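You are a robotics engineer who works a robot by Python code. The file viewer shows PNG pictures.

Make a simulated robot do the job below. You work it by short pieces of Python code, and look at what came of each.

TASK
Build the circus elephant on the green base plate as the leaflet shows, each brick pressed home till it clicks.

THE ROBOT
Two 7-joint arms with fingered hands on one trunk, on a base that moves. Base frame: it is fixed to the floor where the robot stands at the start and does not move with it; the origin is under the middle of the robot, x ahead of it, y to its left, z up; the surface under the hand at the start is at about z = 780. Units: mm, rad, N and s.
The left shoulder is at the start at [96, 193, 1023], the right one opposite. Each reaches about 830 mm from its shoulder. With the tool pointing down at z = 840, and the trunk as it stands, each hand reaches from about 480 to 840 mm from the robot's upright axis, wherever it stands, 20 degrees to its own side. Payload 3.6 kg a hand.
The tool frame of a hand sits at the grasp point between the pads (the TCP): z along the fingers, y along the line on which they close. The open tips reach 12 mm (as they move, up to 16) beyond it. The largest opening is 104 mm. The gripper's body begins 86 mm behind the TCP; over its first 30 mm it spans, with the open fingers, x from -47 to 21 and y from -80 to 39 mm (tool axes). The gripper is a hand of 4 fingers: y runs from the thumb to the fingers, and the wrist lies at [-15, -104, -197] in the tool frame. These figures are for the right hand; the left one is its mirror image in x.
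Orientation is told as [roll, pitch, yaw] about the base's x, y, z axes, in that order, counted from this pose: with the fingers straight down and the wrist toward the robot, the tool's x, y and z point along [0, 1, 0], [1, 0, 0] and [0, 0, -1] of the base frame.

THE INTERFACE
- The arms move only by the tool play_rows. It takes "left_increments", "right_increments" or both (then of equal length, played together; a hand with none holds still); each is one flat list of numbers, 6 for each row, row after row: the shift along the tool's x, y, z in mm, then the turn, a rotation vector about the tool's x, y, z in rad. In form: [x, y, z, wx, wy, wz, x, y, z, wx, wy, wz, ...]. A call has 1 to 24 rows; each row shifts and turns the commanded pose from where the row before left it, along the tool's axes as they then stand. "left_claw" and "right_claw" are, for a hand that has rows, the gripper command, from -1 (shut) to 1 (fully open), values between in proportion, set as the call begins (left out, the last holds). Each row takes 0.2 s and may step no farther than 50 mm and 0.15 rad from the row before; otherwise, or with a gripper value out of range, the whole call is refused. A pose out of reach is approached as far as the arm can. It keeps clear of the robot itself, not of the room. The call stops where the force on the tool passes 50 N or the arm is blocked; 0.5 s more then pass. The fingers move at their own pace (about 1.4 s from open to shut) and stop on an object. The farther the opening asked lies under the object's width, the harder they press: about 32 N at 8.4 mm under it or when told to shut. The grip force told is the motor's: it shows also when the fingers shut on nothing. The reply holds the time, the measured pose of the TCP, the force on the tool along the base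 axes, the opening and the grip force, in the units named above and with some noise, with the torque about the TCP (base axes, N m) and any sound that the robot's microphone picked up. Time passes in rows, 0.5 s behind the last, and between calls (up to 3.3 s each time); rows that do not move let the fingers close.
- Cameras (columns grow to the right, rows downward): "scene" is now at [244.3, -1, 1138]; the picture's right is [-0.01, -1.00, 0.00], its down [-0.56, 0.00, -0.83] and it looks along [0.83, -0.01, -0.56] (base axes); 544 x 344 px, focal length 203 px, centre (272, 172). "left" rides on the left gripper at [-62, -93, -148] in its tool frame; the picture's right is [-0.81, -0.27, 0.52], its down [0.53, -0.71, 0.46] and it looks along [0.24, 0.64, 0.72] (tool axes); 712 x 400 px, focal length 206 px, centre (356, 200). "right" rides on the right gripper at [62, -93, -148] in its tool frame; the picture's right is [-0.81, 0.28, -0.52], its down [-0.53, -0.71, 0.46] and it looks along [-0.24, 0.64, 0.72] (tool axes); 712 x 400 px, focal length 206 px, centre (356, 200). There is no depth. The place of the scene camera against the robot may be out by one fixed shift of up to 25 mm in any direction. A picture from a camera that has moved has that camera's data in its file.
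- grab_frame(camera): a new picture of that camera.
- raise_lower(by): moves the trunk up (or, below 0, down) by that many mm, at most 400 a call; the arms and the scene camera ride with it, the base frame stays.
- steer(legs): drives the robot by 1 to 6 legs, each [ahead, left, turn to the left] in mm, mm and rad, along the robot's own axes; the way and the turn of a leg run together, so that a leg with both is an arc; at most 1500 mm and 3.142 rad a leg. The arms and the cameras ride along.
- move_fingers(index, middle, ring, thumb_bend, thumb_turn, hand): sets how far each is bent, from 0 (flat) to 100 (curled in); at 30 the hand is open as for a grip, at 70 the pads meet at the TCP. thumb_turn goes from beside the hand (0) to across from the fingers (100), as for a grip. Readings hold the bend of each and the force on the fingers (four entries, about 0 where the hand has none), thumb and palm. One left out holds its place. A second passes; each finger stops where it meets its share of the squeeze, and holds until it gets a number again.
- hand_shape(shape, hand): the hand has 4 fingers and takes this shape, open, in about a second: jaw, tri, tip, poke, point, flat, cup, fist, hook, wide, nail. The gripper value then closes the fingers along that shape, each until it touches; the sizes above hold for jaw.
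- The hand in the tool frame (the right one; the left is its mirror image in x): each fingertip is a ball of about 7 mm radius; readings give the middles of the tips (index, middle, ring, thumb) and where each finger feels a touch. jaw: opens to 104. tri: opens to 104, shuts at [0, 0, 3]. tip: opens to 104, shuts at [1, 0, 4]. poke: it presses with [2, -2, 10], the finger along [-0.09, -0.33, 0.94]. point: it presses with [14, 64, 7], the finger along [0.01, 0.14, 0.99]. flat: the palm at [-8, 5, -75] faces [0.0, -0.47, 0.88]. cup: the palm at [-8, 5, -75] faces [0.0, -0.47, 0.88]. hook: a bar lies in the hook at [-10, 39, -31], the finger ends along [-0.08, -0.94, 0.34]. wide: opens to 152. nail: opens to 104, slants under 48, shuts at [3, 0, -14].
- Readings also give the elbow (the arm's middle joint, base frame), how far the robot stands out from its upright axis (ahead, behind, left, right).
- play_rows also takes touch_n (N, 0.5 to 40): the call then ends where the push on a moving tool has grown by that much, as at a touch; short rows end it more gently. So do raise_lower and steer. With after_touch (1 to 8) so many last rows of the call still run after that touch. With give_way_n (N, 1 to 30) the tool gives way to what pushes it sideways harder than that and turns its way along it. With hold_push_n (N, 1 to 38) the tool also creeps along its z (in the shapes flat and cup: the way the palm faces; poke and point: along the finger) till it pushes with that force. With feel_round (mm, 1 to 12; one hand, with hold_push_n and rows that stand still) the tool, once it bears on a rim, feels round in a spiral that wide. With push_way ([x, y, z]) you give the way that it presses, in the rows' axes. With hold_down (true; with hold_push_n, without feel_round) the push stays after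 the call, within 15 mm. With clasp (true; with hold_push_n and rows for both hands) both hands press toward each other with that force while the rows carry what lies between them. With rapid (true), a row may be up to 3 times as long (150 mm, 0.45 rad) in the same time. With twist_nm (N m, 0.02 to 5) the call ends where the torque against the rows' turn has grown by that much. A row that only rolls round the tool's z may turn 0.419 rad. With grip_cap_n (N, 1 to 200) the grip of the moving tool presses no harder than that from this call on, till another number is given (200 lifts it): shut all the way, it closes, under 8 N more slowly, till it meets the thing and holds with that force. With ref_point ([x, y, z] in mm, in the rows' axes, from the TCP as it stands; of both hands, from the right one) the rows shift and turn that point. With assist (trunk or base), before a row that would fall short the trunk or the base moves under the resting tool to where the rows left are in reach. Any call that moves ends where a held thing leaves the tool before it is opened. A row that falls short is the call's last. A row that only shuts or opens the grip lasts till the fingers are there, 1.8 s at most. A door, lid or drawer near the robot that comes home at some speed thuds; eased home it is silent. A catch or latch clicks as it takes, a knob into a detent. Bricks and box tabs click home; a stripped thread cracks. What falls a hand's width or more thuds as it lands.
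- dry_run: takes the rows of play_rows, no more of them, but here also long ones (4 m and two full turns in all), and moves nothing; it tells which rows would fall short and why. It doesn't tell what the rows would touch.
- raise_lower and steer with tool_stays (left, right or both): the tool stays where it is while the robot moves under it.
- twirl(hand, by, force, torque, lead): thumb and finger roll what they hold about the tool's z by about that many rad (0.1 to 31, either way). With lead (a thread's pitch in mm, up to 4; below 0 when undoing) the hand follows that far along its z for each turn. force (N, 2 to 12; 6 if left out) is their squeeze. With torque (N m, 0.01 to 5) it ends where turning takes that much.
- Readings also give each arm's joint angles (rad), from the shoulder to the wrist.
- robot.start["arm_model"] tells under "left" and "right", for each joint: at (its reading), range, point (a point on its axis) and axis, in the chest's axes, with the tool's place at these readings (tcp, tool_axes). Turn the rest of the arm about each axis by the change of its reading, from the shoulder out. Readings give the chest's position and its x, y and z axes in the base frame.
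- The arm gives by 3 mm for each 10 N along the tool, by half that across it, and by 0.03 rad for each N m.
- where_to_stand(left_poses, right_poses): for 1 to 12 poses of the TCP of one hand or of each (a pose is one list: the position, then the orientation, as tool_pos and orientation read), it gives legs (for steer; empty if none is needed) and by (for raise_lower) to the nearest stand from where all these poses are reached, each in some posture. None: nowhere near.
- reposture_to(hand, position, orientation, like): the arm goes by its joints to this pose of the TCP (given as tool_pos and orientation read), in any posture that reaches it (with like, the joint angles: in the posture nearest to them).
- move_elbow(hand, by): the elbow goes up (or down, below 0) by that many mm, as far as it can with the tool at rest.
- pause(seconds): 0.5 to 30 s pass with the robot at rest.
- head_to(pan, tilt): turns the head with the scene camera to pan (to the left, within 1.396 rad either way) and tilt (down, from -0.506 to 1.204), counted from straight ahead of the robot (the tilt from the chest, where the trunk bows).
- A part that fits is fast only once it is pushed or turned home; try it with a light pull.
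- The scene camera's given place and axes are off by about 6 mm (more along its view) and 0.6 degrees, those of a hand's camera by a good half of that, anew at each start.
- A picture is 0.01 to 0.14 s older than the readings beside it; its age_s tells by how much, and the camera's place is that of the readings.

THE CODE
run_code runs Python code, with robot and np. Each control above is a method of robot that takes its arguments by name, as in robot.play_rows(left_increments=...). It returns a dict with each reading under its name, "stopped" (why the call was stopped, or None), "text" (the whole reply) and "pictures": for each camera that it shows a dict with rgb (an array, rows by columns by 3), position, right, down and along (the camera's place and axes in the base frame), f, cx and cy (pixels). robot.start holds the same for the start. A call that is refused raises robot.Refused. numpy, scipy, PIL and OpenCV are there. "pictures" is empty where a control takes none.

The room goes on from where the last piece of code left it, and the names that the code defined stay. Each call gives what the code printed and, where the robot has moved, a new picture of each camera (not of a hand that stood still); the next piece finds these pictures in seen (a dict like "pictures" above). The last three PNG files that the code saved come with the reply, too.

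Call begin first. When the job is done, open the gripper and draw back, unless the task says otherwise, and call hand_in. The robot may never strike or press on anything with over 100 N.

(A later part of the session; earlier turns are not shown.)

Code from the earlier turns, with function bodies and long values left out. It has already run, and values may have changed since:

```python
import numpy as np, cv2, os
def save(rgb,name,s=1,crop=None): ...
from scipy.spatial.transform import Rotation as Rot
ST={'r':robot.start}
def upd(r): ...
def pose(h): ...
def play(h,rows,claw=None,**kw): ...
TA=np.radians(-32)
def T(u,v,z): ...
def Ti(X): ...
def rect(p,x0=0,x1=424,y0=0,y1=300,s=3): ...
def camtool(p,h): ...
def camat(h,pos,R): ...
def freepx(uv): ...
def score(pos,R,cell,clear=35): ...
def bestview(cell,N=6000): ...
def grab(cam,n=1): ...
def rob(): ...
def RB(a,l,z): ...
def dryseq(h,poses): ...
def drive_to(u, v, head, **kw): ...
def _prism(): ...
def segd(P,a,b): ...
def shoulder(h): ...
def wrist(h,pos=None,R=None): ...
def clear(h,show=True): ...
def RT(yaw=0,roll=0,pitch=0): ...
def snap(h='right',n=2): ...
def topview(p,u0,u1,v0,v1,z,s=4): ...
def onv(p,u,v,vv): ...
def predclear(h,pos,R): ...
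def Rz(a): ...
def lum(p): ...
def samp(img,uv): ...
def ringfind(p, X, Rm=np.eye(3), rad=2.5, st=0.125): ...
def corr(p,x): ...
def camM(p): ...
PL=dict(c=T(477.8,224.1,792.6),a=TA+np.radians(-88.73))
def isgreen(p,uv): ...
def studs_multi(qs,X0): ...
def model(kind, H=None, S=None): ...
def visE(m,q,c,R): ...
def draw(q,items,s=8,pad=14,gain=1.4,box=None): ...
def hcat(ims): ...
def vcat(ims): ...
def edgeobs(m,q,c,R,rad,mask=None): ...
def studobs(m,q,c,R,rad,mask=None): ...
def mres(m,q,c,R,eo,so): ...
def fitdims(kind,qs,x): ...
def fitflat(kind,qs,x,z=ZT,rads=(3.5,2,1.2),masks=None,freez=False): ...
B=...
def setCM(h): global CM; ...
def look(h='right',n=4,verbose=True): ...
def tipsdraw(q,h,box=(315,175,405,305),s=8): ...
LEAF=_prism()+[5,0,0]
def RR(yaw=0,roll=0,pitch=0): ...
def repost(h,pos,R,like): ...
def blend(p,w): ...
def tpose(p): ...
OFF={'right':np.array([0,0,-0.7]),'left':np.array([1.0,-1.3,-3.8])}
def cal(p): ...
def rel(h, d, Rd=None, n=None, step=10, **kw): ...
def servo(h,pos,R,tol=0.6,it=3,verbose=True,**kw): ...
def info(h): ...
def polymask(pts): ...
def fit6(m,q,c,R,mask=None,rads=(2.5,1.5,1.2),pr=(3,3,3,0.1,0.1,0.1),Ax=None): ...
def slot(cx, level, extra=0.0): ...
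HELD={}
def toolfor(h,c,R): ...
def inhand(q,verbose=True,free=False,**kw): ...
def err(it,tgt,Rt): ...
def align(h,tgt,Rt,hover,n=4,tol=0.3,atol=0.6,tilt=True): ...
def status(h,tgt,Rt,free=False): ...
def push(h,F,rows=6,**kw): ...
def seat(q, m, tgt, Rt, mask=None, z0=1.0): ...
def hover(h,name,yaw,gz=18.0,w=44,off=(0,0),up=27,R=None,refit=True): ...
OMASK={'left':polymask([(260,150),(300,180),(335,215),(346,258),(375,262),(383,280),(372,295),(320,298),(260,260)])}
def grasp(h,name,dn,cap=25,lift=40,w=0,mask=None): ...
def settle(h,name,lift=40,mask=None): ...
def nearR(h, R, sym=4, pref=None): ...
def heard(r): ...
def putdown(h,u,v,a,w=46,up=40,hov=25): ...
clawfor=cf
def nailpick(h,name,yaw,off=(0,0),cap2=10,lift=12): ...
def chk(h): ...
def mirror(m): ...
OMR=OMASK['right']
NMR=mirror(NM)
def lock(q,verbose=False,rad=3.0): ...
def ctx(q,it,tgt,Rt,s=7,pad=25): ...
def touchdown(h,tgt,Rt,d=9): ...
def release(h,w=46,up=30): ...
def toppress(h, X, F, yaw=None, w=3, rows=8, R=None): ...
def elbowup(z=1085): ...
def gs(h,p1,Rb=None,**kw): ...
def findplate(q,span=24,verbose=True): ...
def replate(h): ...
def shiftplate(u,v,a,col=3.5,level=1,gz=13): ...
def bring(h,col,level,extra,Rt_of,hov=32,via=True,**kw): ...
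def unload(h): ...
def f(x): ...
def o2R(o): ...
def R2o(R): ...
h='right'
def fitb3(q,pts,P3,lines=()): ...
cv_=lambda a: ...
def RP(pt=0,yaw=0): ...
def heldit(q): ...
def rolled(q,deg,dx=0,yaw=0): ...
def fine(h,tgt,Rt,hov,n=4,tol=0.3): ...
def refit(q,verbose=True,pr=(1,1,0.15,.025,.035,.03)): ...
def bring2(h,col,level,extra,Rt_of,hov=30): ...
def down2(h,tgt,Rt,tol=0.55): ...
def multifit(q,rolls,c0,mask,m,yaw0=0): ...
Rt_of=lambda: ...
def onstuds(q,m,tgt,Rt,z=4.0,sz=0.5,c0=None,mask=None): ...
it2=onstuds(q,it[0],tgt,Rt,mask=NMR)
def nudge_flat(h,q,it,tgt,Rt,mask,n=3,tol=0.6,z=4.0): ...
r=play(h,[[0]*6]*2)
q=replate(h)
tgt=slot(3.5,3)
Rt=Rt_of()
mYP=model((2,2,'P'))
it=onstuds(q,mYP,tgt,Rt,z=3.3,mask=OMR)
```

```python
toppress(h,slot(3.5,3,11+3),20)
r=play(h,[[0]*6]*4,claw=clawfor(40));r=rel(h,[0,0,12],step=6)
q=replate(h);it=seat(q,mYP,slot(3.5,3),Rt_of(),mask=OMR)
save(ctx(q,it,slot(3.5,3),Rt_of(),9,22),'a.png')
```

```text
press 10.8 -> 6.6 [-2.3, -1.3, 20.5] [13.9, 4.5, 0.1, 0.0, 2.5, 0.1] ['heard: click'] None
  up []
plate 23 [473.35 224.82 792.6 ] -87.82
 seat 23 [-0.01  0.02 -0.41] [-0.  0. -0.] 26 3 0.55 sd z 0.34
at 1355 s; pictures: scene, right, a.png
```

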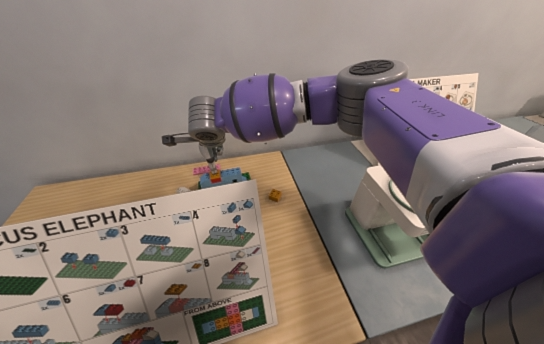

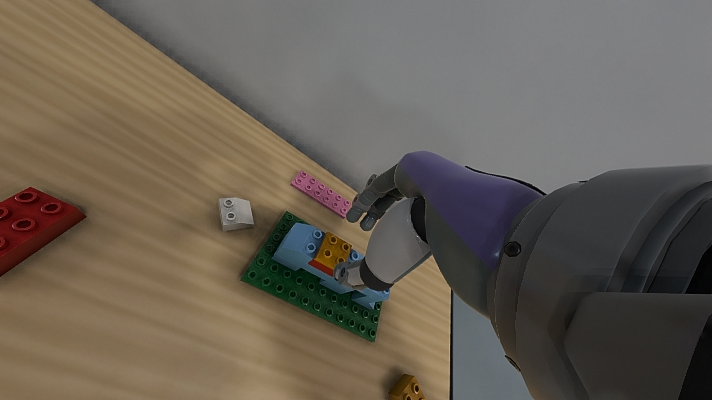

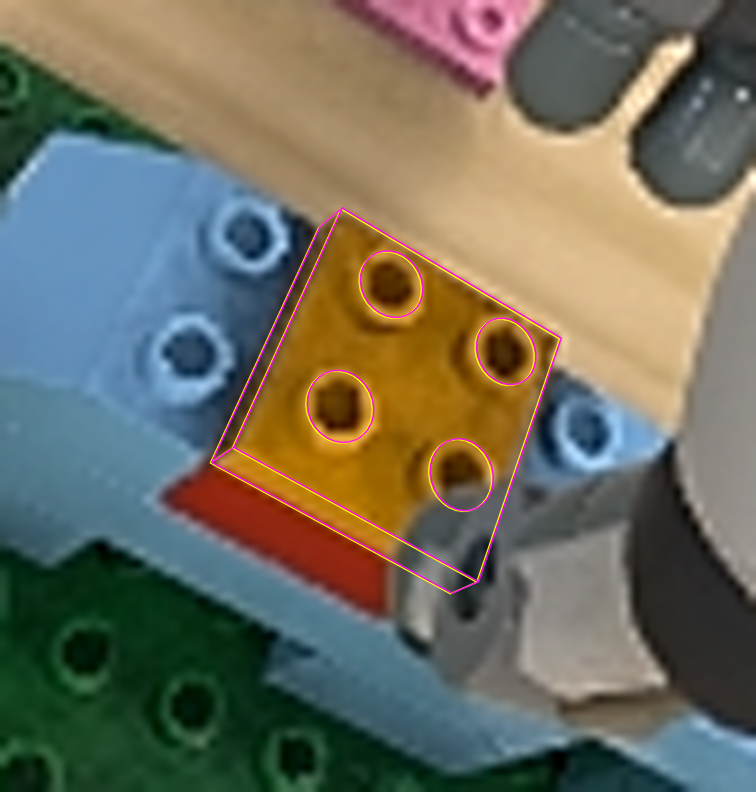

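```python
x4,it=fitflat(B['pink'][0],[q],B['pink'][1],masks=[OMASK[h]]);print(x4,np.degrees(x4[2]));B['pink']=(B['pink'][0],x4[:3]);save(draw(q,[it],8,15),'a.png')
s_=shoulder(h);e_=np.array(ST['r']['right_elbow']);print(np.linalg.norm(e_-s_),np.linalg.norm(wrist(h)-e_))
xp=x4[:3]
for z_ in(776,815,880): print(z_,predclear(h,T(xp[0],xp[1],z_),RT(xp[2]-np.pi/2)))
print(dryseq(h,[(T(xp[0]-10,xp[1],890)+OFF[h],RT(0.02)),(T(xp[0],xp[1],776)+OFF[h],RT(0.02))]))
print(Ti(slot(5.5,3)),LEAF.min(0),LEAF.max(0))
```

```text
[576.86 284.54   1.6  781.7 ] 91.68657397917191
316.60330773941826 289.8208029835788
776 None
815 {'el': array([ 248.,  109., 1102.]), 'D': 593, 'leaf': [76, 72, 252, 262], 'mix': [281, 282]}
880 {'el': array([ 256.,   82., 1131.]), 'D': 579, 'leaf': [115, 110, 252, 257], 'mix': [281, 281]}
every row is in reach
right fingertips at the last pose, as now bent (base frame): [[1093.0, -5.0, 771.0], [1085.0, -19.0, 771.0], [1047.0, -17.0, 830.0], [1041.0, 15.0, 772.0]]
[473.65 216.82 845.6 ] [ 73. 156. 780.] [ 270.  580. 1047.]
at 1355 s; pictures: scene, a.png
```

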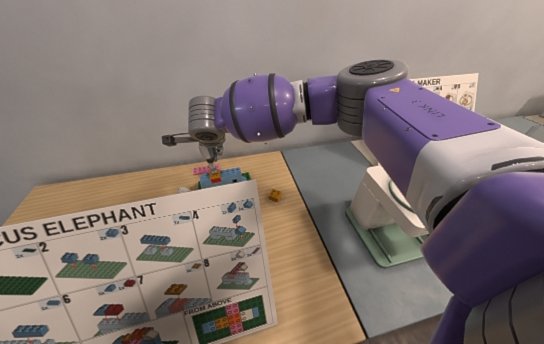

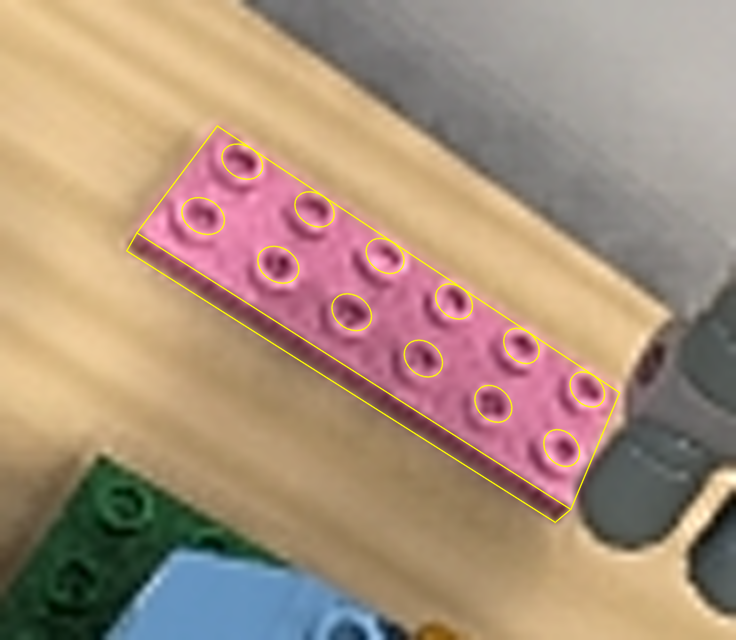

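```python
r=gs(h,T(540,130,890)+OFF[h],RT(0.03))
r=upd(robot.raise_lower(by=-65,tool_stays='right'));print(r['stopped'],r['trunk travel left (down, up)'],r['right_joint angles']);clear(h)
upd(robot.hand_shape(shape='nail',hand='right'));r=play(h,[[0]*6]*6,claw=clawfor(43));OMASK[h]=NMR;info(h)
for dv in(0,-20,-38,-140):
    for z_ in(776,810): print(dv,z_,predclear(h,T(xp[0],xp[1]+dv,z_),RT(xp[2]-np.pi/2)))
q=look(h,4)
```

```text
sh [ -56.   50. 1168.] el [ 229.  -80. 1156.] wr [ 434.  111. 1087.] tcp [537.9 129.  890. ] {'leaf': [240, 189, 219, 218], 'mix': [228, 224, 295, 349]}
None [-337.0, 200.0] [2.204, 1.026, -1.726, 1.473, 1.073, -1.087, 1.021]
sh [ -47.   54. 1106.] el [ 229.  -91. 1114.] wr [ 434.  111. 1087.] tcp [537.6 129.2 890.7] {'leaf': [225, 187, 219, 217], 'mix': [185, 185, 295, 349]}
right w 43.9 gf 0.1 ff [0.0, 0.0, 0.1, 0.0, 0.0, 0.0] F [0.6, -0.2, 0.4] tips [[2.1, 29.0, -13.1], [-9.2, -4.2, -46.8], [-24.7, -6.6, -55.2], [1.9, -29.4, -14.8]] stop None
0 776 {'el': array([ 260.,   88., 1055.]), 'D': 577, 'leaf': [72, 75, 261, 253], 'mix': [238, 238]}
0 810 {'el': array([ 263.,   77., 1071.]), 'D': 570, 'leaf': [86, 87, 253, 263], 'mix': [238, 238]}
-20 776 {'el': array([ 262.,   67., 1059.]), 'D': 569, 'leaf': [92, 92, 261, 253], 'mix': [223, 223]}
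-20 810 {'el': array([ 264.,   57., 1074.]), 'D': 563, 'leaf': [104, 102, 253, 263], 'mix': [224, 224]}
-38 776 {'el': array([ 262.,   50., 1062.]), 'D': 564, 'leaf': [107, 106, 261, 253], 'mix': [211, 211]}
-38 810 {'el': array([ 264.,   40., 1077.]), 'D': 557, 'leaf': [119, 114, 253, 263], 'mix': [213, 213]}
-140 776 {'el': array([ 253.,  -29., 1082.]), 'D': 541, 'leaf': [174, 168, 262, 253], 'mix': [175, 174]}
-140 810 {'el': array([ 251.,  -39., 1094.]), 'D': 534, 'leaf': [184, 173, 255, 263], 'mix': [180, 180]}
lock 34 0.08 shift [ 0.25 -0.46 -0.99] [ 0.13 -0.02  0.04]
at 1363 s; pictures: scene, right, left
```

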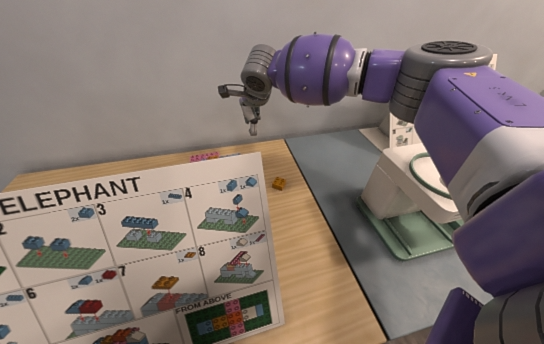

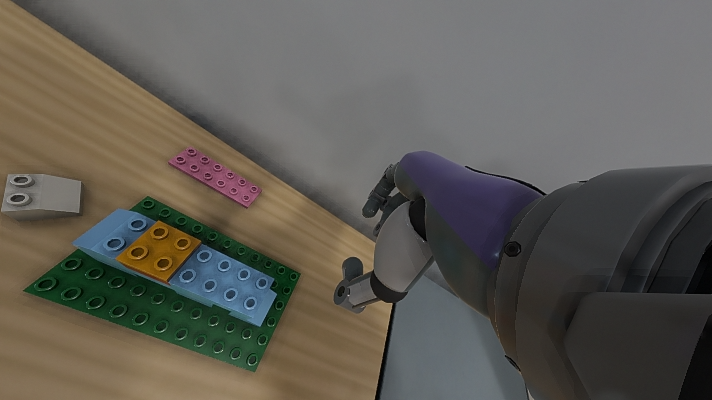

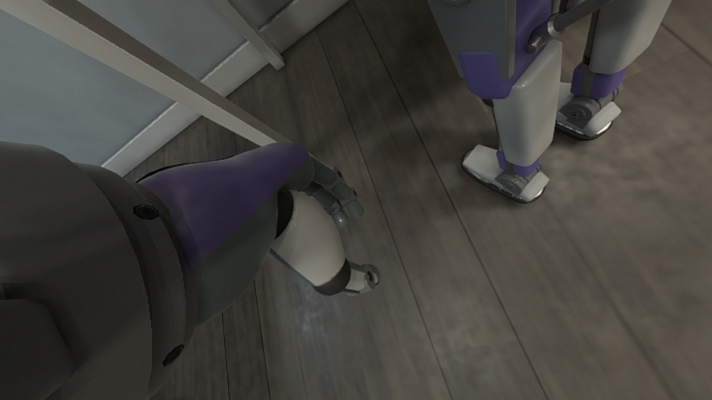

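```python
x4,it=fitflat(B['pink'][0],[q],B['pink'][1],masks=[OMASK[h]]);print(x4);B['pink']=(B['pink'][0],x4[:3]);xp=x4[:3]
r=gs(h,T(574,140,870)+OFF[h],RT(0.03));r=gs(h,T(575,235,840)+OFF[h],RT(0.03));print(r[h+'_wrist_force'])
q,it,dn=hover(h,'pink',xp[2]-np.pi/2,gz=-6,w=43,off=(-37,0),up=22);info(h)
save(draw(q,[it],7,35),'b.png')
```

```text
[576.74 284.79   1.6  781.7 ]
sh [ -46.   55. 1106.] el [ 243.  -60. 1100.] wr [ 471.  122. 1066.] tcp [574.6 139.7 868.8] {'leaf': [200, 185, 251, 255], 'mix': [179, 179, 316, 368]}
sh [ -46.   55. 1101.] el [ 266.   22. 1087.] wr [ 472.  215. 1036.] tcp [575.8 233.5 839.2] {'leaf': [135, 130, 249, 257], 'mix': [208, 208, 382, 446]}
[-0.4, -0.1, 0.1]
sh [ -46.   55. 1101.] el [ 265.   43. 1068.] wr [ 474.  230. 1002.] tcp [577.7 247.6 804.7] {'leaf': [114, 113, 255, 265], 'mix': [209, 209, 388, 457]}
 hover 8 [576.5 284.6] 91.6 [-0.2 -0.4 -8.9] 0.1
 hover 8 [576.6 284.7] 91.7 [-0.5 -0.1 -0.4] 0.2
right w 43.9 gf 0.0 ff [0.0, 0.1, 0.0, 0.1, 0.0, 0.0] F [-0.6, -0.6, 0.6] tips [[2.1, 29.0, -13.1], [-9.2, -4.2, -46.8], [-24.7, -6.6, -55.2], [1.9, -29.4, -14.8]] stop None
at 1368 s; pictures: scene, right, b.png
```

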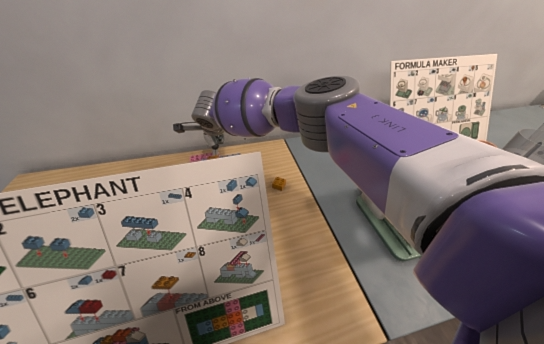

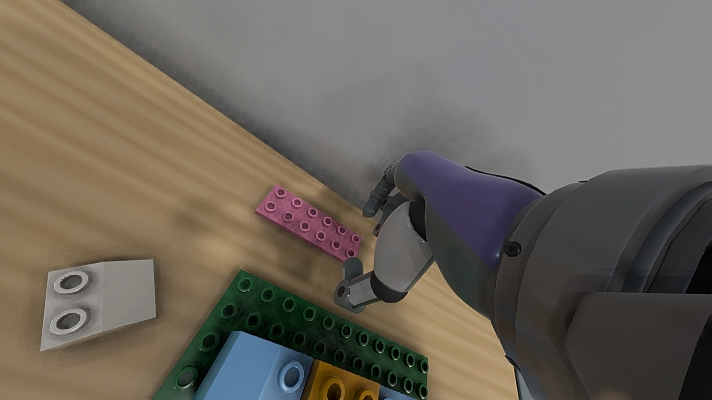

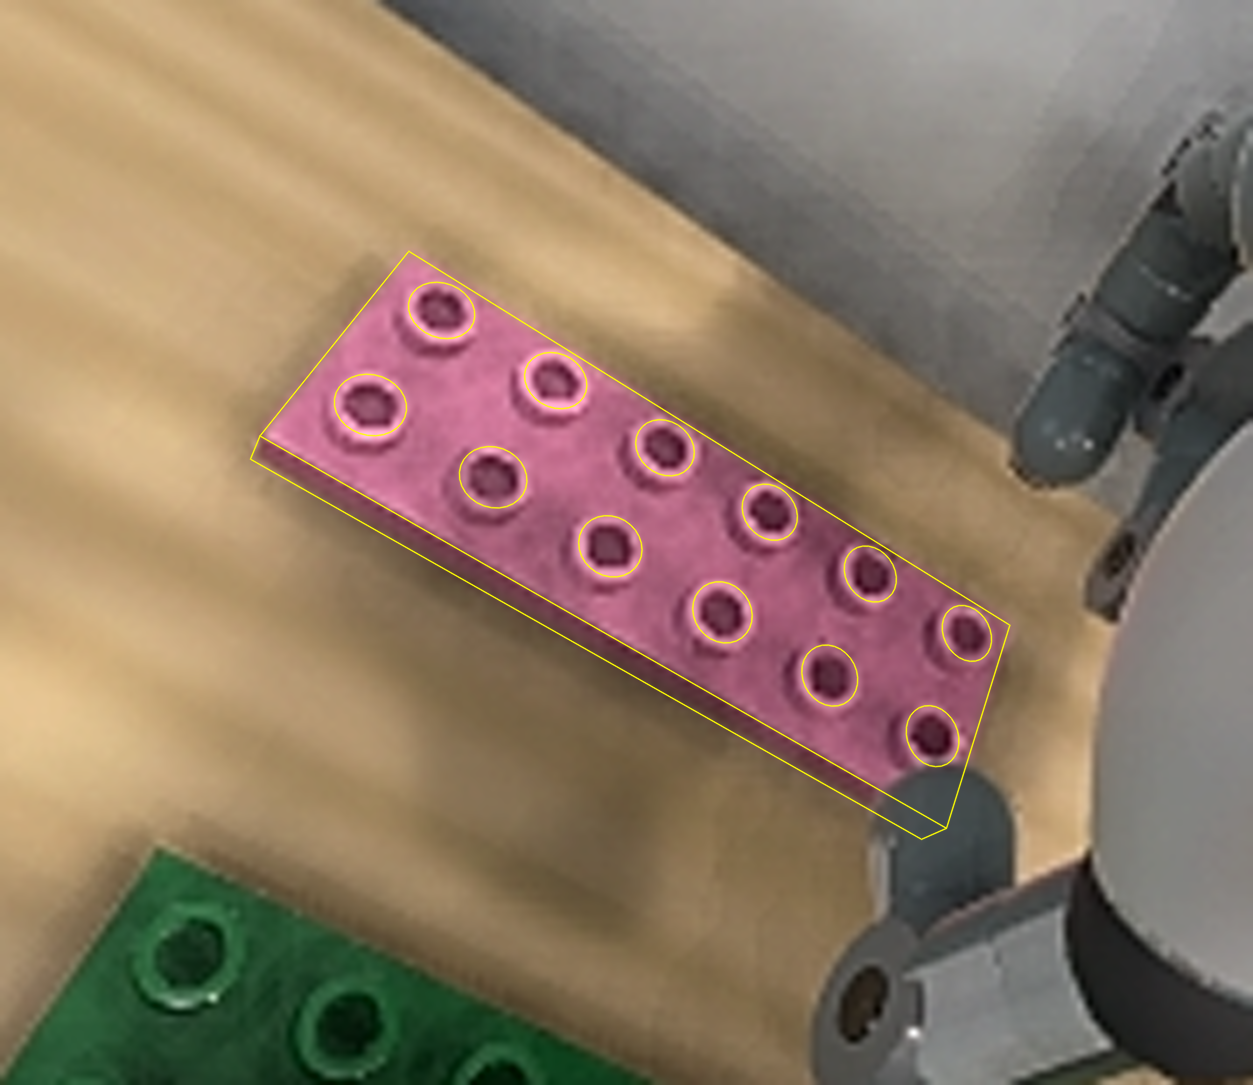

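```python
r=rel(h,dn+[0,0,7],step=3,touch_n=2);assert not r['stopped']
r=rel(h,[0,0,-12],n=16,touch_n=2);print(Ti(pose(h)[0]-OFF[h]),r[h+'_finger forces'],r['stopped'] is not None);info(h);clear(h)
r=play(h,[[0]*6]*8,claw=-1,grip_cap_n=5,hold_push_n=3);info(h)
r=rel(h,[0,0,2.5],n=3);chk(h)
r=rel(h,Rz(TA)@[0,-50,0],step=5,touch_n=4);chk(h);print(r['stopped'],r[h+'_wrist_force'])
q=look(h,4);x4,it=fitflat(B['pink'][0],[q],B['pink'][1]+[0,-50,0],masks=[OMASK[h]]);print(x4);save(draw(q,[it],6,35),'b.png')
```

```text
[576.1  248.79 774.1 ] [1.8, 0.0, 0.1, 0.1, 0.0, 0.0] True
right w 42.8 gf 0.1 ff [1.8, 0.0, 0.1, 0.1, 0.0, 0.0] F [0.6, 0.5, 1.9] tips [[1.8, 27.6, -13.9], [-9.2, -4.2, -46.8], [-24.7, -6.6, -55.2], [1.9, -29.4, -14.8]] stop stopped in row 15 (right hand): the force on the tool changed by as much as was asked; the commanded pose now lies on the row's line, as far along as the tool got
   > right_touch: [[4.8, 25.4, -6.4], -, -, -]
   > stopped in row 15 (right hand): the force on the tool changed by as much as was asked; the commanded pose now lies on the row's line, as far along as the tool got
sh [ -47.   54. 1105.] el [ 264.   47. 1052.] wr [472. 231. 970.] tcp [576.1 248.8 773.4] {'leaf': [108, 108, 260, 250], 'mix': [202, 202, 384, 457]}
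right w 25.7 gf 4.7 ff [7.2, 0.0, 0.0, 0.0, 7.2, 0.1] F [-1.0, 0.3, 3.7] tips [[3.0, 20.2, -13.6], [-9.1, -1.8, -56.3], [-24.6, -5.5, -63.7], [1.3, -21.4, -15.3]] stop None
   > right_touch: [[0.9, 15.5, -9.6], -, -, [0.3, -17.9, -9.0]]
 grip 25.0 [5.6, 0.0, 0.0, 0.1, 5.3, 0.1] []
 grip 25.1 [5.4, 0.0, 0.0, 0.0, 5.4, 0.0] []
None [-0.2, 0.3, 0.0]
lock 9 0.04 shift [0.73 0.   0.53] [ 0.01 -0.02  0.07]
[575.09 236.43   1.59 781.7 ]
at 1379 s; pictures: scene, right, b.png
```

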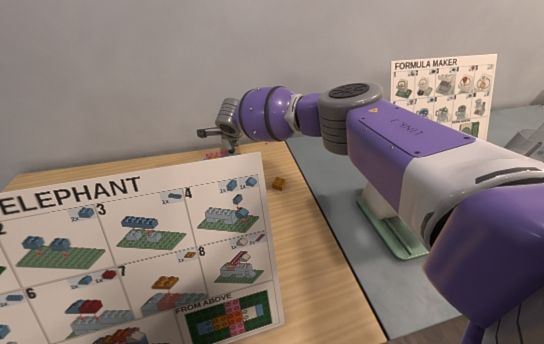

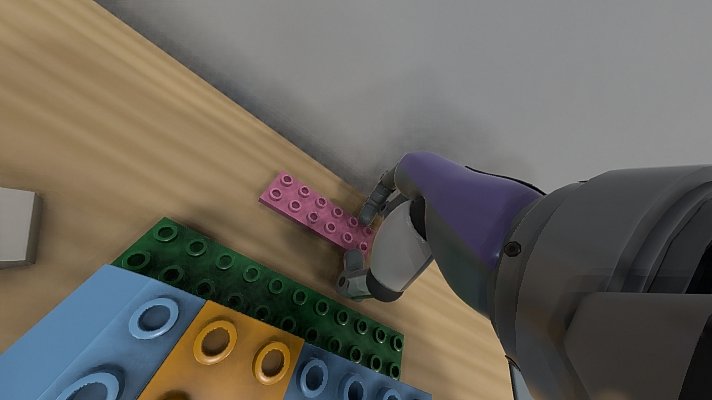

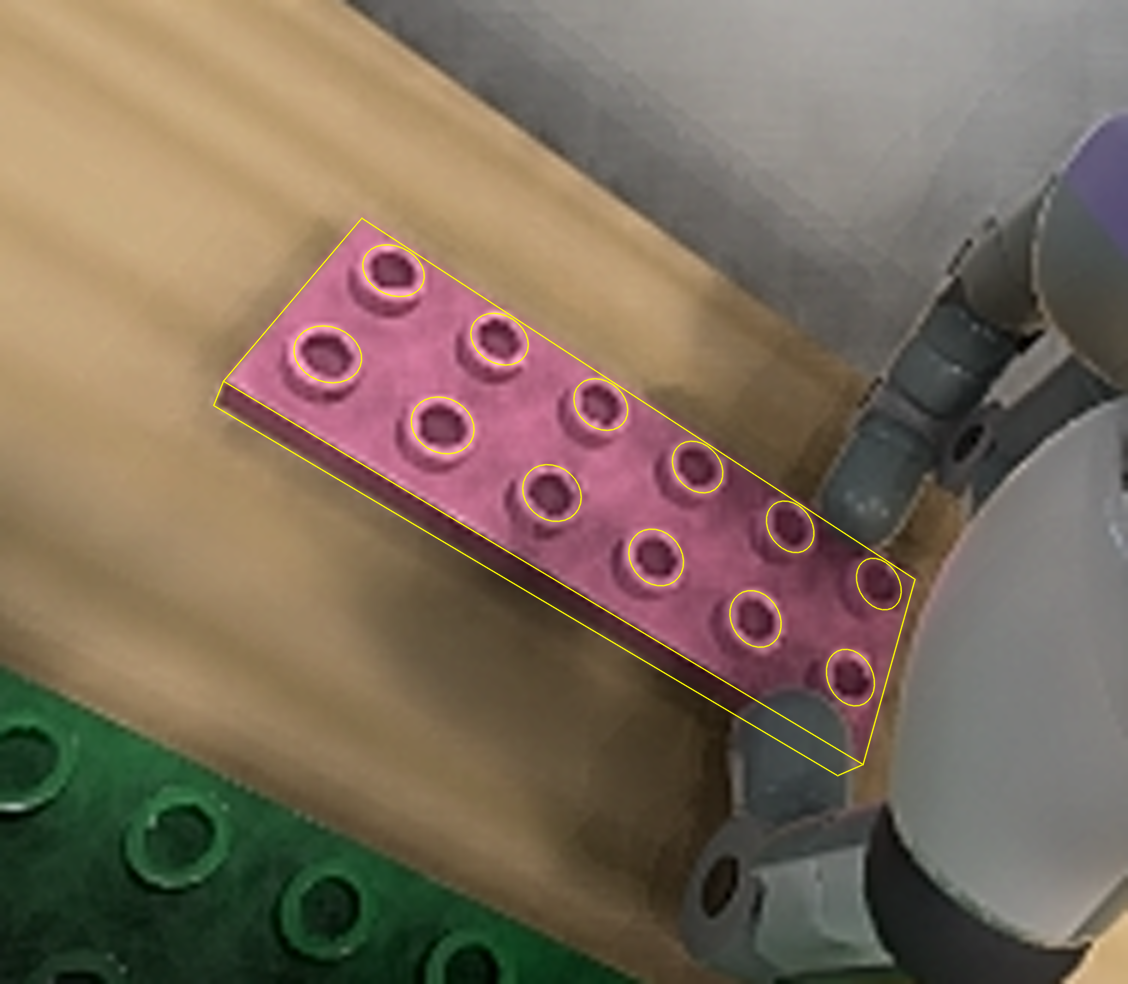

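```python
r=rel(h,Rz(TA)@[0,-110,0],step=6,touch_n=4);chk(h);print(r['stopped'],r[h+'_wrist_force'])
r=play(h,[[0]*6]*5,claw=clawfor(43));r=rel(h,[0,0,22],step=5)
q=look(h,4);x4,it=fitflat(B['pink'][0],[q],x4[:3]+[0,-110,0],masks=[OMASK[h]],rads=(5,3,2,1.2));print(x4);B['pink']=(B['pink'][0],x4[:3]);xp=x4[:3];save(draw(q,[it],6,35),'c.png')
q,it,dn=hover(h,'pink',xp[2]-np.pi/2,gz=-6,w=43,off=(-0.5,0),up=22);info(h)
save(draw(q,[it],6,35),'b.png')
```

```text
grip 25.2 [6.3, 0.1, 0.1, 0.0, 5.7, 0.0] []
None [1.0, 0.7, 2.1]
lock 12 0.06 shift [1.08 1.05 0.81] [ 0.07 -0.07  0.03]
[574.88 125.97   1.59 781.7 ]
sh [ -48.   55. 1105.] el [ 245.  -57. 1079.] wr [ 472.  109. 1002.] tcp [576.  126.2 805.6] {'leaf': [195, 184, 257, 264], 'mix': [160, 159, 285, 348]}
 hover 16 [574.7 125.9] 90.8 [-1.8 -2.  -8.5] 0.4
 hover 13 [574.7 125.8] 90.5 [0.1 0.1 0.8] 0.3
 hover 14 [574.7 125.9] 90.8 [ 0.4  0.7 -0.3] 0.5
right w 43.9 gf 0.0 ff [0.0, 0.0, 0.0, 0.1, 0.0, 0.0] F [-0.4, -0.5, 0.2] tips [[0.8, 28.8, -13.1], [-8.8, -3.3, -47.6], [-25.0, -7.3, -55.6], [1.9, -29.3, -15.7]] stop None
at 1392 s; pictures: scene, right, c.png, b.png
```

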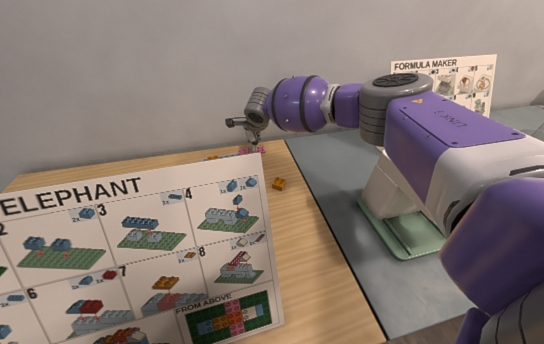

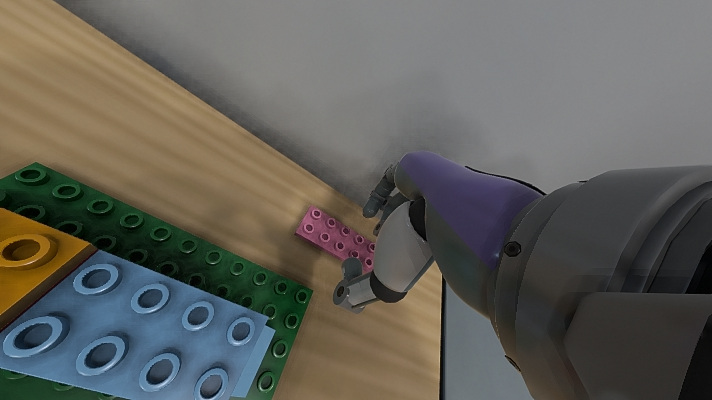

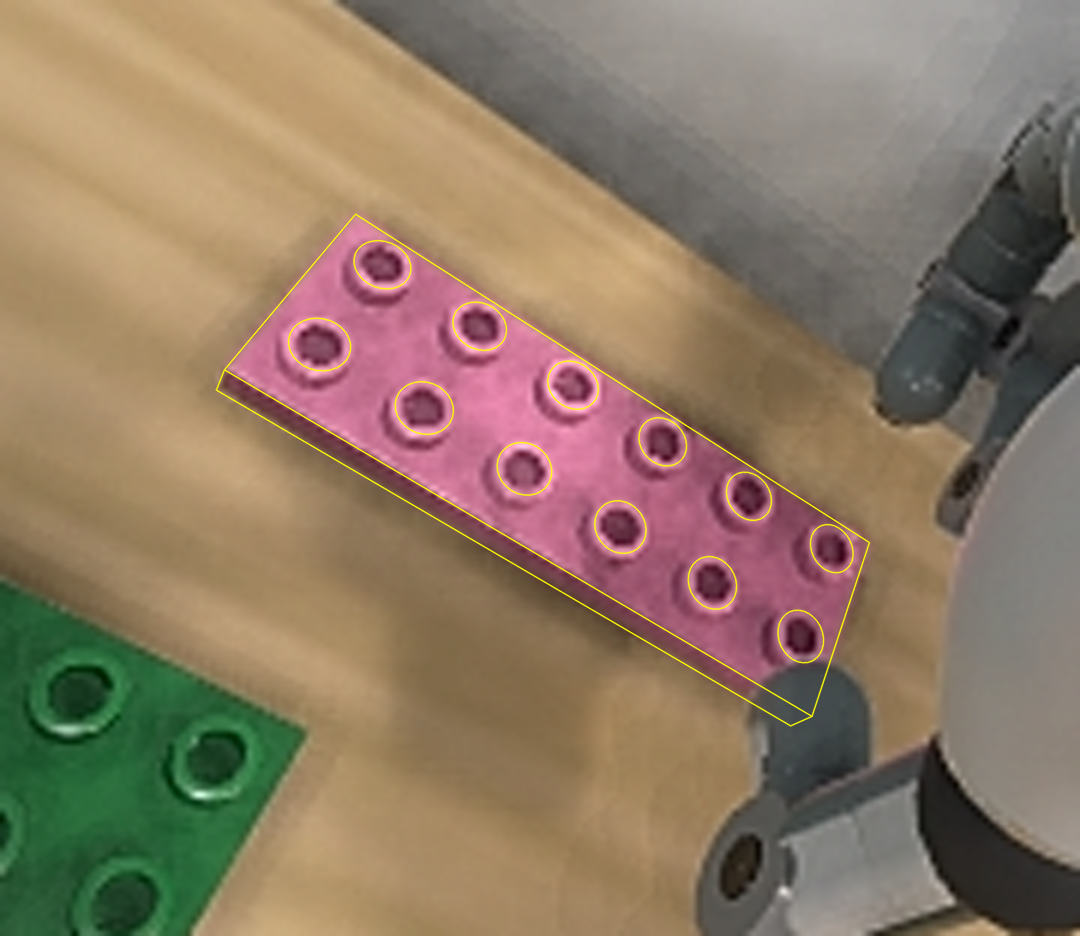

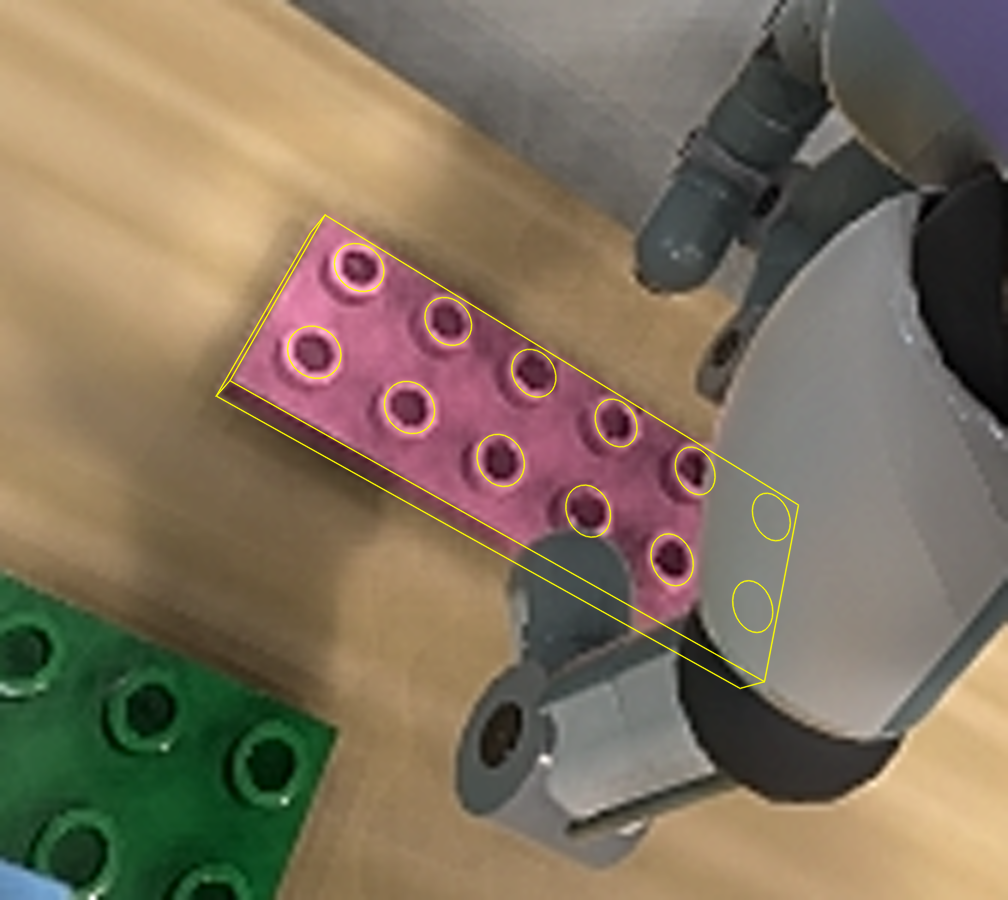

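```python
r=rel(h,dn+[0,0,7],step=3,touch_n=2);assert not r['stopped']
r=rel(h,[0,0,-12],n=16,touch_n=2);print(Ti(pose(h)[0]-OFF[h]),r[h+'_finger forces'],r['stopped'] is not None)
r=play(h,[[0]*6]*8,claw=-1,grip_cap_n=5,hold_push_n=3);info(h)
r=play(h,[[0]*6]*5,claw=-1,grip_cap_n=8,hold_push_n=3.5);info(h)
q=settle(h,'pink',lift=16,mask=OMASK[h]);info(h);KEEP=dict(HELD[h])
```

```text
[574.29 126.2  774.4 ] [1.7, 0.0, 0.1, 0.1, 0.0, 0.1] True
right w 26.0 gf 5.1 ff [6.9, 0.0, 0.1, 0.1, 6.5, 0.0] F [0.5, -0.7, 2.4] tips [[3.2, 20.5, -14.0], [-9.6, -1.8, -56.9], [-26.7, -5.3, -64.5], [1.4, -22.4, -14.9]] stop None
   > right_touch: [[1.0, 15.1, -10.8], -, -, [-0.5, -16.7, -10.1]]
right w 26.4 gf 8.0 ff [9.3, 0.0, 0.0, 0.1, 9.2, 0.0] F [-0.6, 0.1, 3.7] tips [[1.9, 20.5, -13.7], [-9.3, -1.7, -58.1], [-26.1, -3.7, -65.5], [1.4, -22.4, -14.9]] stop None
   > right_touch: [[0.3, 15.7, -9.8], -, -, [0.0, -17.2, -9.1]]
 expect [ 0.14  0.03 -6.91]
 inhand [ 0.48 -1.22 -6.89] rpy [ -0.5   0.2 179.5] 33 7 0.55 [0.24 0.2  0.14] [0.5 0.7 0.5]
 inhand [ 0.22 -1.01 -6.16] rpy [ -1.7   4.8 179.2] 34 7 0.57 [0.26 0.44 0.6 ] [0.6 0.9 0.5]
 inhand [ 0.26 -1.53 -6.86] rpy [ -1.4   5.3 178.9] 34 7 0.65 [0.25 0.19 0.14] [0.6 0.9 0.5]
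26.1 [7.3, 0.1, 0.0, 0.0, 7.5, 0.0]
right w 26.1 gf 8.0 ff [7.3, 0.1, 0.0, 0.0, 7.5, 0.0] F [0.0, 0.2, 0.1] tips [[1.9, 20.5, -13.7], [-9.3, -1.7, -58.1], [-26.1, -3.7, -65.5], [1.4, -22.4, -14.9]] stop None
   > right_touch: [[0.3, 16.1, -10.0], -, -, [-0.5, -16.6, -9.1]]
at 1403 s; pictures: scene, right
```

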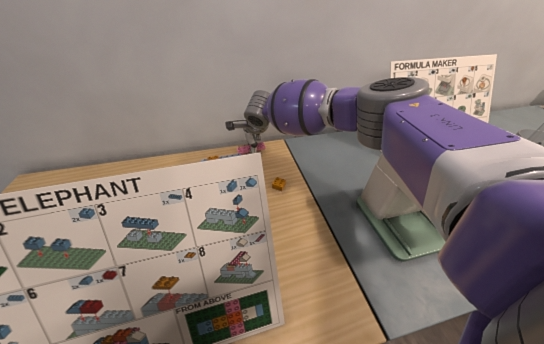

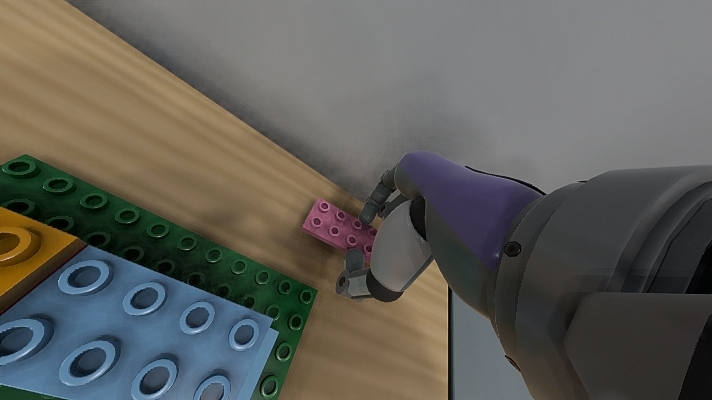

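```python
r=rel(h,Rz(TA)@[-10,0,95],step=10);chk(h)
Rt_of=lambda:Rz(PL['a']-np.pi/2)
print(np.degrees(Rot.from_matrix(Rz(-TA)@Rt_of()).as_euler('xyz')))
pos_=slot(7,3)+[0,0,26];Rtool_=RT(PL['a']-TA+np.pi)
r=gs(h,pos_+OFF[h],Rtool_,step=10,seg=200);chk(h);info(h)
q=replate(h);it=refit(q,pr=(1.5,1.5,1.0,.05,.15,.05));tgt=slot(7,3);Rt=Rt_of();print(err(it,tgt,Rt),HELD[h]['c'])
save(ctx(q,it,tgt,Rt,7,22),'a.png')
```

```text
grip 26.1 [7.2, 0.0, 0.0, 0.0, 7.2, 0.1] []
[   0.      0.   -177.82]
sh [ -47.   54. 1109.] el [ 242.  -59. 1077.] wr [ 493.   89. 1071.] tcp [473.8 193.4 874.3] {'leaf': [197, 196, 224, 200], 'mix': [157, 157, 304, 251]}
 grip 26.1 [7.0, 0.1, 0.1, 0.0, 7.2, 0.1] []
right w 26.1 gf 7.8 ff [7.0, 0.1, 0.1, 0.0, 7.2, 0.1] F [-0.7, -0.7, -0.2] tips [[1.9, 20.5, -13.7], [-9.3, -1.7, -58.1], [-26.1, -3.7, -65.5], [1.4, -22.4, -14.9]] stop None
   > right_touch: [[-1.1, 15.5, -9.3], -, -, [-0.6, -17.2, -8.4]]
plate 17 [472.36 225.21 792.6 ] -87.9
 refit [-0.05  0.2   0.6 ] [-0.3 -3.3 -0.1] 35 7 0.55
(array([ 1.44, -0.7 , 33.55]), array([8.89, 2.12, 1.12])) [ 0.21 -1.32 -6.26]
at 1411 s; pictures: scene, right, a.png
```

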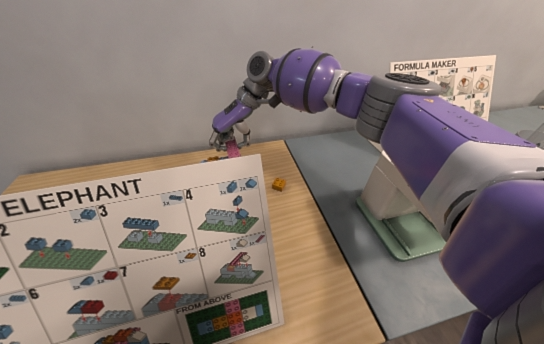

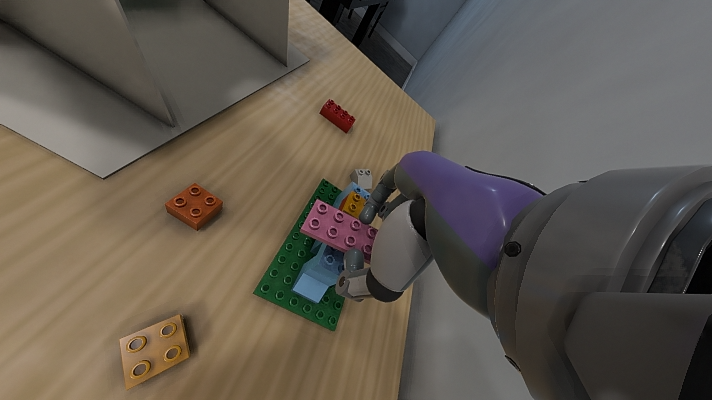

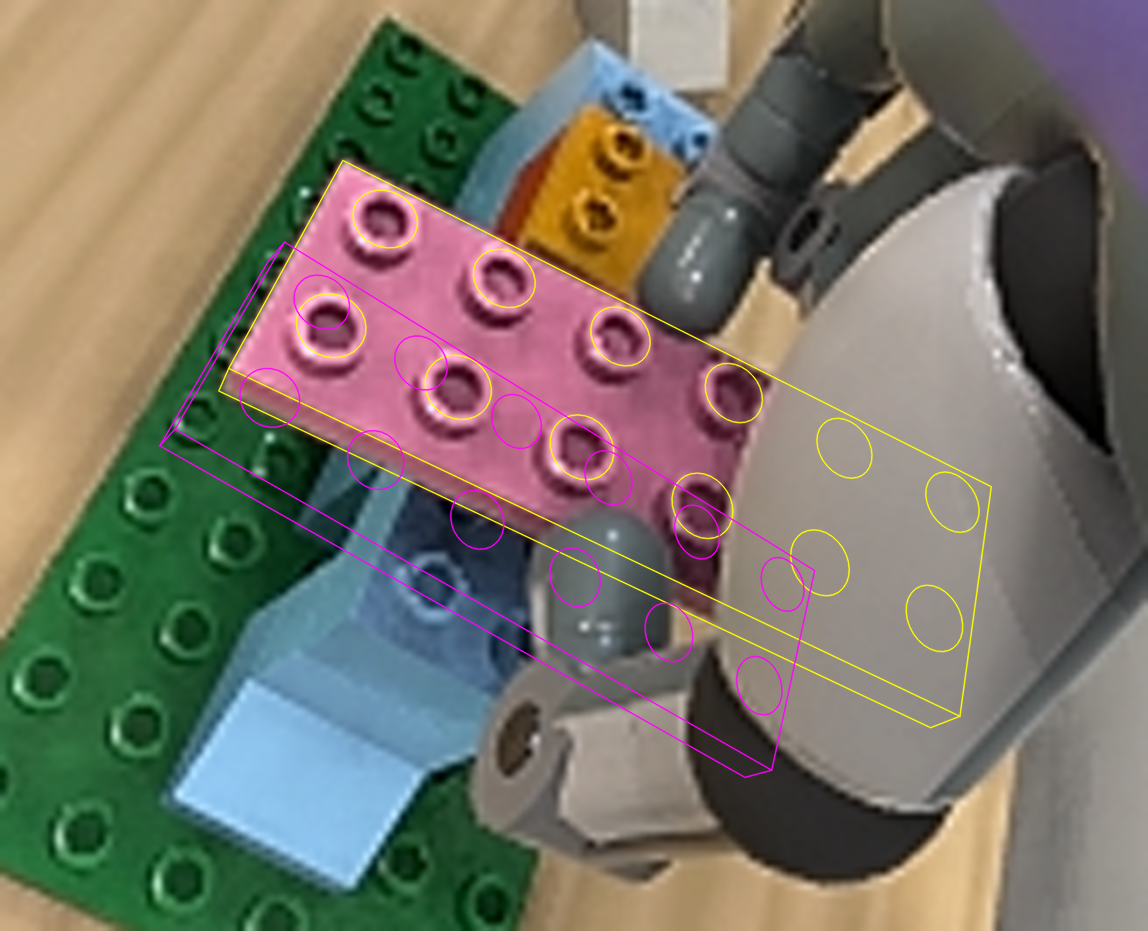

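```python
KEEP=dict(HELD[h])
q,it=fine(h,tgt,Rt,12,n=1,tol=0.8);it=refit(q,pr=(1.5,1.5,1.0,.05,.15,.05));KEEP=dict(HELD[h]);print(err(it,tgt,Rt))
q,it=fine(h,tgt,Rt,9,n=1,tol=0.8)
r=rel(h,[0,0,-9],n=18,touch_n=2);print(' touch',r['stopped'] is not None,heard(r));info(h)
q=look(h,5);it=refit(q,pr=(1.5,1.5,1.0,.05,.15,.05));print(err(it,tgt,Rt))
save(ctx(q,it,tgt+[0,0,4.6],Rt,7,22),'a.png')
```

```text
fine 16 [ 1.47 -0.71 33.66] [8.9 2.1 1.1]
 fine 16 [ 0.47 -1.03 10.89] [-0.  -0.2  0. ]
 refit [-0.61  0.61  0.31] [ 2.2 -1.4 -1. ] 35 7 0.56
(array([-0.12, -0.46, 10.47]), array([ 1.31, -2.27,  1.38]))
 fine 16 [-0.17 -0.48 10.41] [ 1.3 -2.2  1.4]
 fine 17 [-0.34  0.12  9.86] [ 0.   0.3 -0.1]
 touch True []
right w 26.1 gf 7.9 ff [8.9, 0.0, 0.0, 0.0, 8.9, 0.0] F [-0.2, 0.7, -0.9] tips [[2.3, 20.6, -13.6], [-9.3, -1.7, -58.1], [-26.1, -3.7, -65.5], [2.3, -22.3, -14.7]] stop stopped in row 15 (right hand): the force on the tool changed by as much as was asked; the commanded pose now lies on the row's line, as far along as the tool got
   > right_touch: [[-0.5, 15.2, -8.9], -, -, [-1.4, -16.4, -8.0]]
   > stopped in row 15 (right hand): the force on the tool changed by as much as was asked; the commanded pose now lies on the row's line, as far along as the tool got
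lock 17 0.06 shift [-1.13  1.3   0.3 ] [-0.01  0.03  0.07]
 refit [-0.06  0.    0.35] [-1.3 -0.3  0.8] 35 7 0.48
(array([-0.67,  1.03,  3.25]), array([ 0.43,  1.36, -1.06]))
at 1419 s; pictures: scene, right, a.png
```

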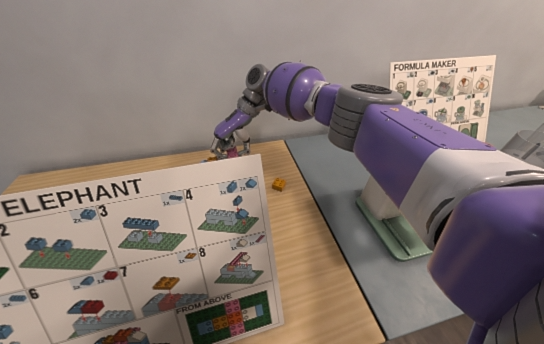

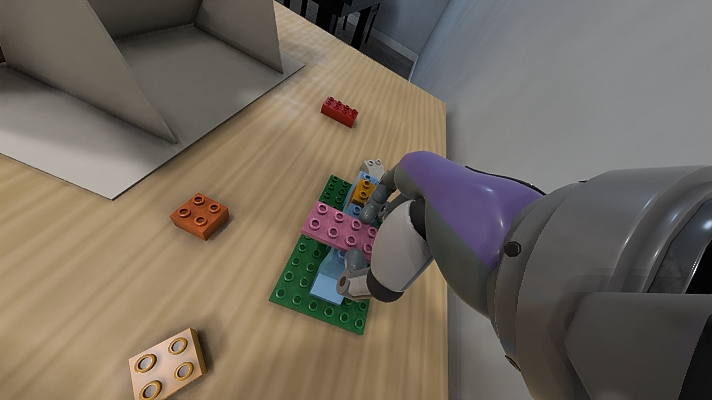

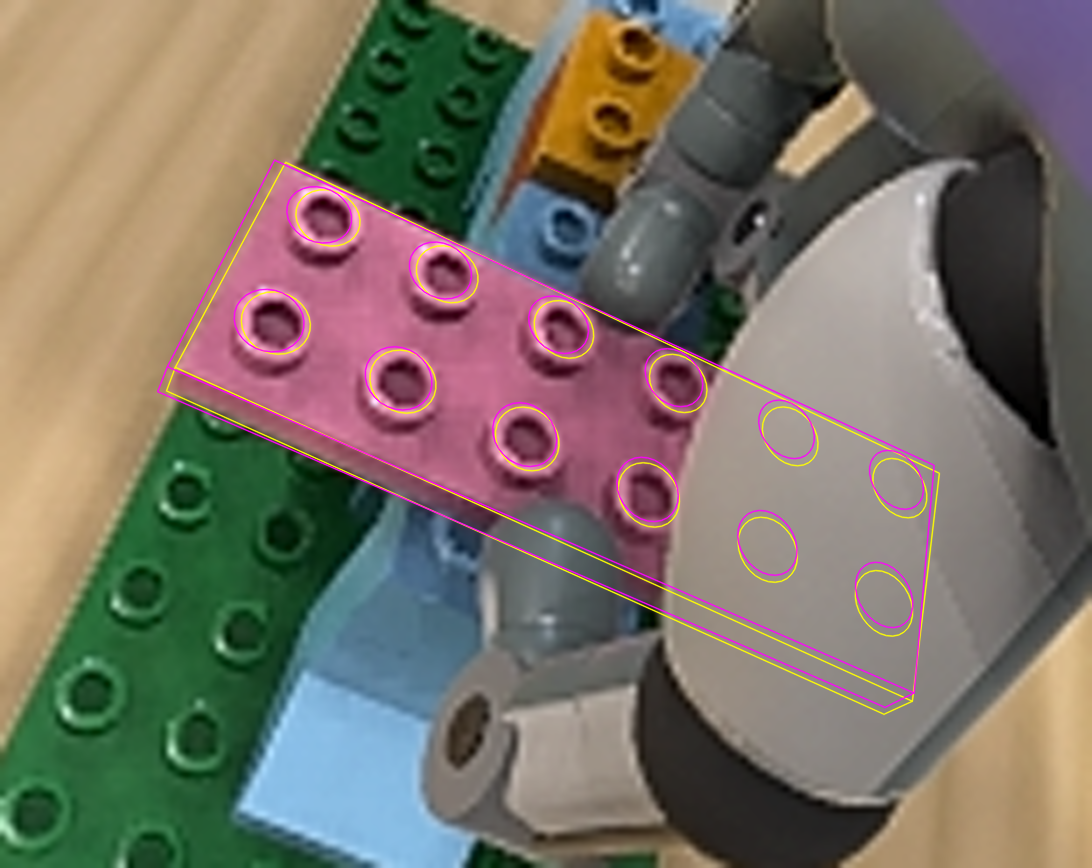

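```python
mPK=HELD[h]['m']
release(h,41,45)
q=look(h,4);it=onstuds(q,mPK,slot(7,3),Rt,z=4.6,mask=NMR)
upd(robot.hand_shape(shape='tri',hand='right'));OMASK[h]=OMR
r=gs(h,slot(7,3,48)+OFF[h],RP(0),claw=1.0);r=play(h,[[0]*6]*2);info(h)
q=replate(h);Rt_of=lambda:Rz(PL['a']+np.pi/2);Rt=Rt_of();it=onstuds(q,mPK,slot(7,3),Rt,z=4.6,mask=OMR)
save(draw(q,[it],7,30),'a.png')
```

```text
unloaded [ 0.2 -0.2 -0.3]
 released [] [] [-0.2, -0.8, -0.2]
lock 18 0.06 shift [-0.18  0.78 -0.44] [-0.02  0.02  0.01]
 onstuds 18 [0.24 1.09 4.2 ] [ 0.5  0.8 -0.8] 36 7 0.43
sh [ -47.   54. 1108.] el [ 234.  -83. 1104.] wr [ 370.  174. 1090.] tcp [473.9 193.3 892.6] {'leaf': [217, 130, 153, 152], 'mix': [177, 177, 323, 390]}
right w 99.1 gf 0.0 ff [0.0, 0.1, 0.1, 0.1, 0.1, 0.1] F [0.1, -0.5, -0.3] tips [[10.0, 56.9, 3.0], [-8.1, 59.0, 3.7], [-26.1, -6.7, -54.8], [-0.9, -59.0, 1.2]] stop None
plate 16 [472.58 224.63 792.6 ] -87.81
 onstuds 16 [0.04 0.8  3.96] [-0.1 -0.3 -0.8] 58 9 0.75
at 1431 s; pictures: scene, right, a.png
```

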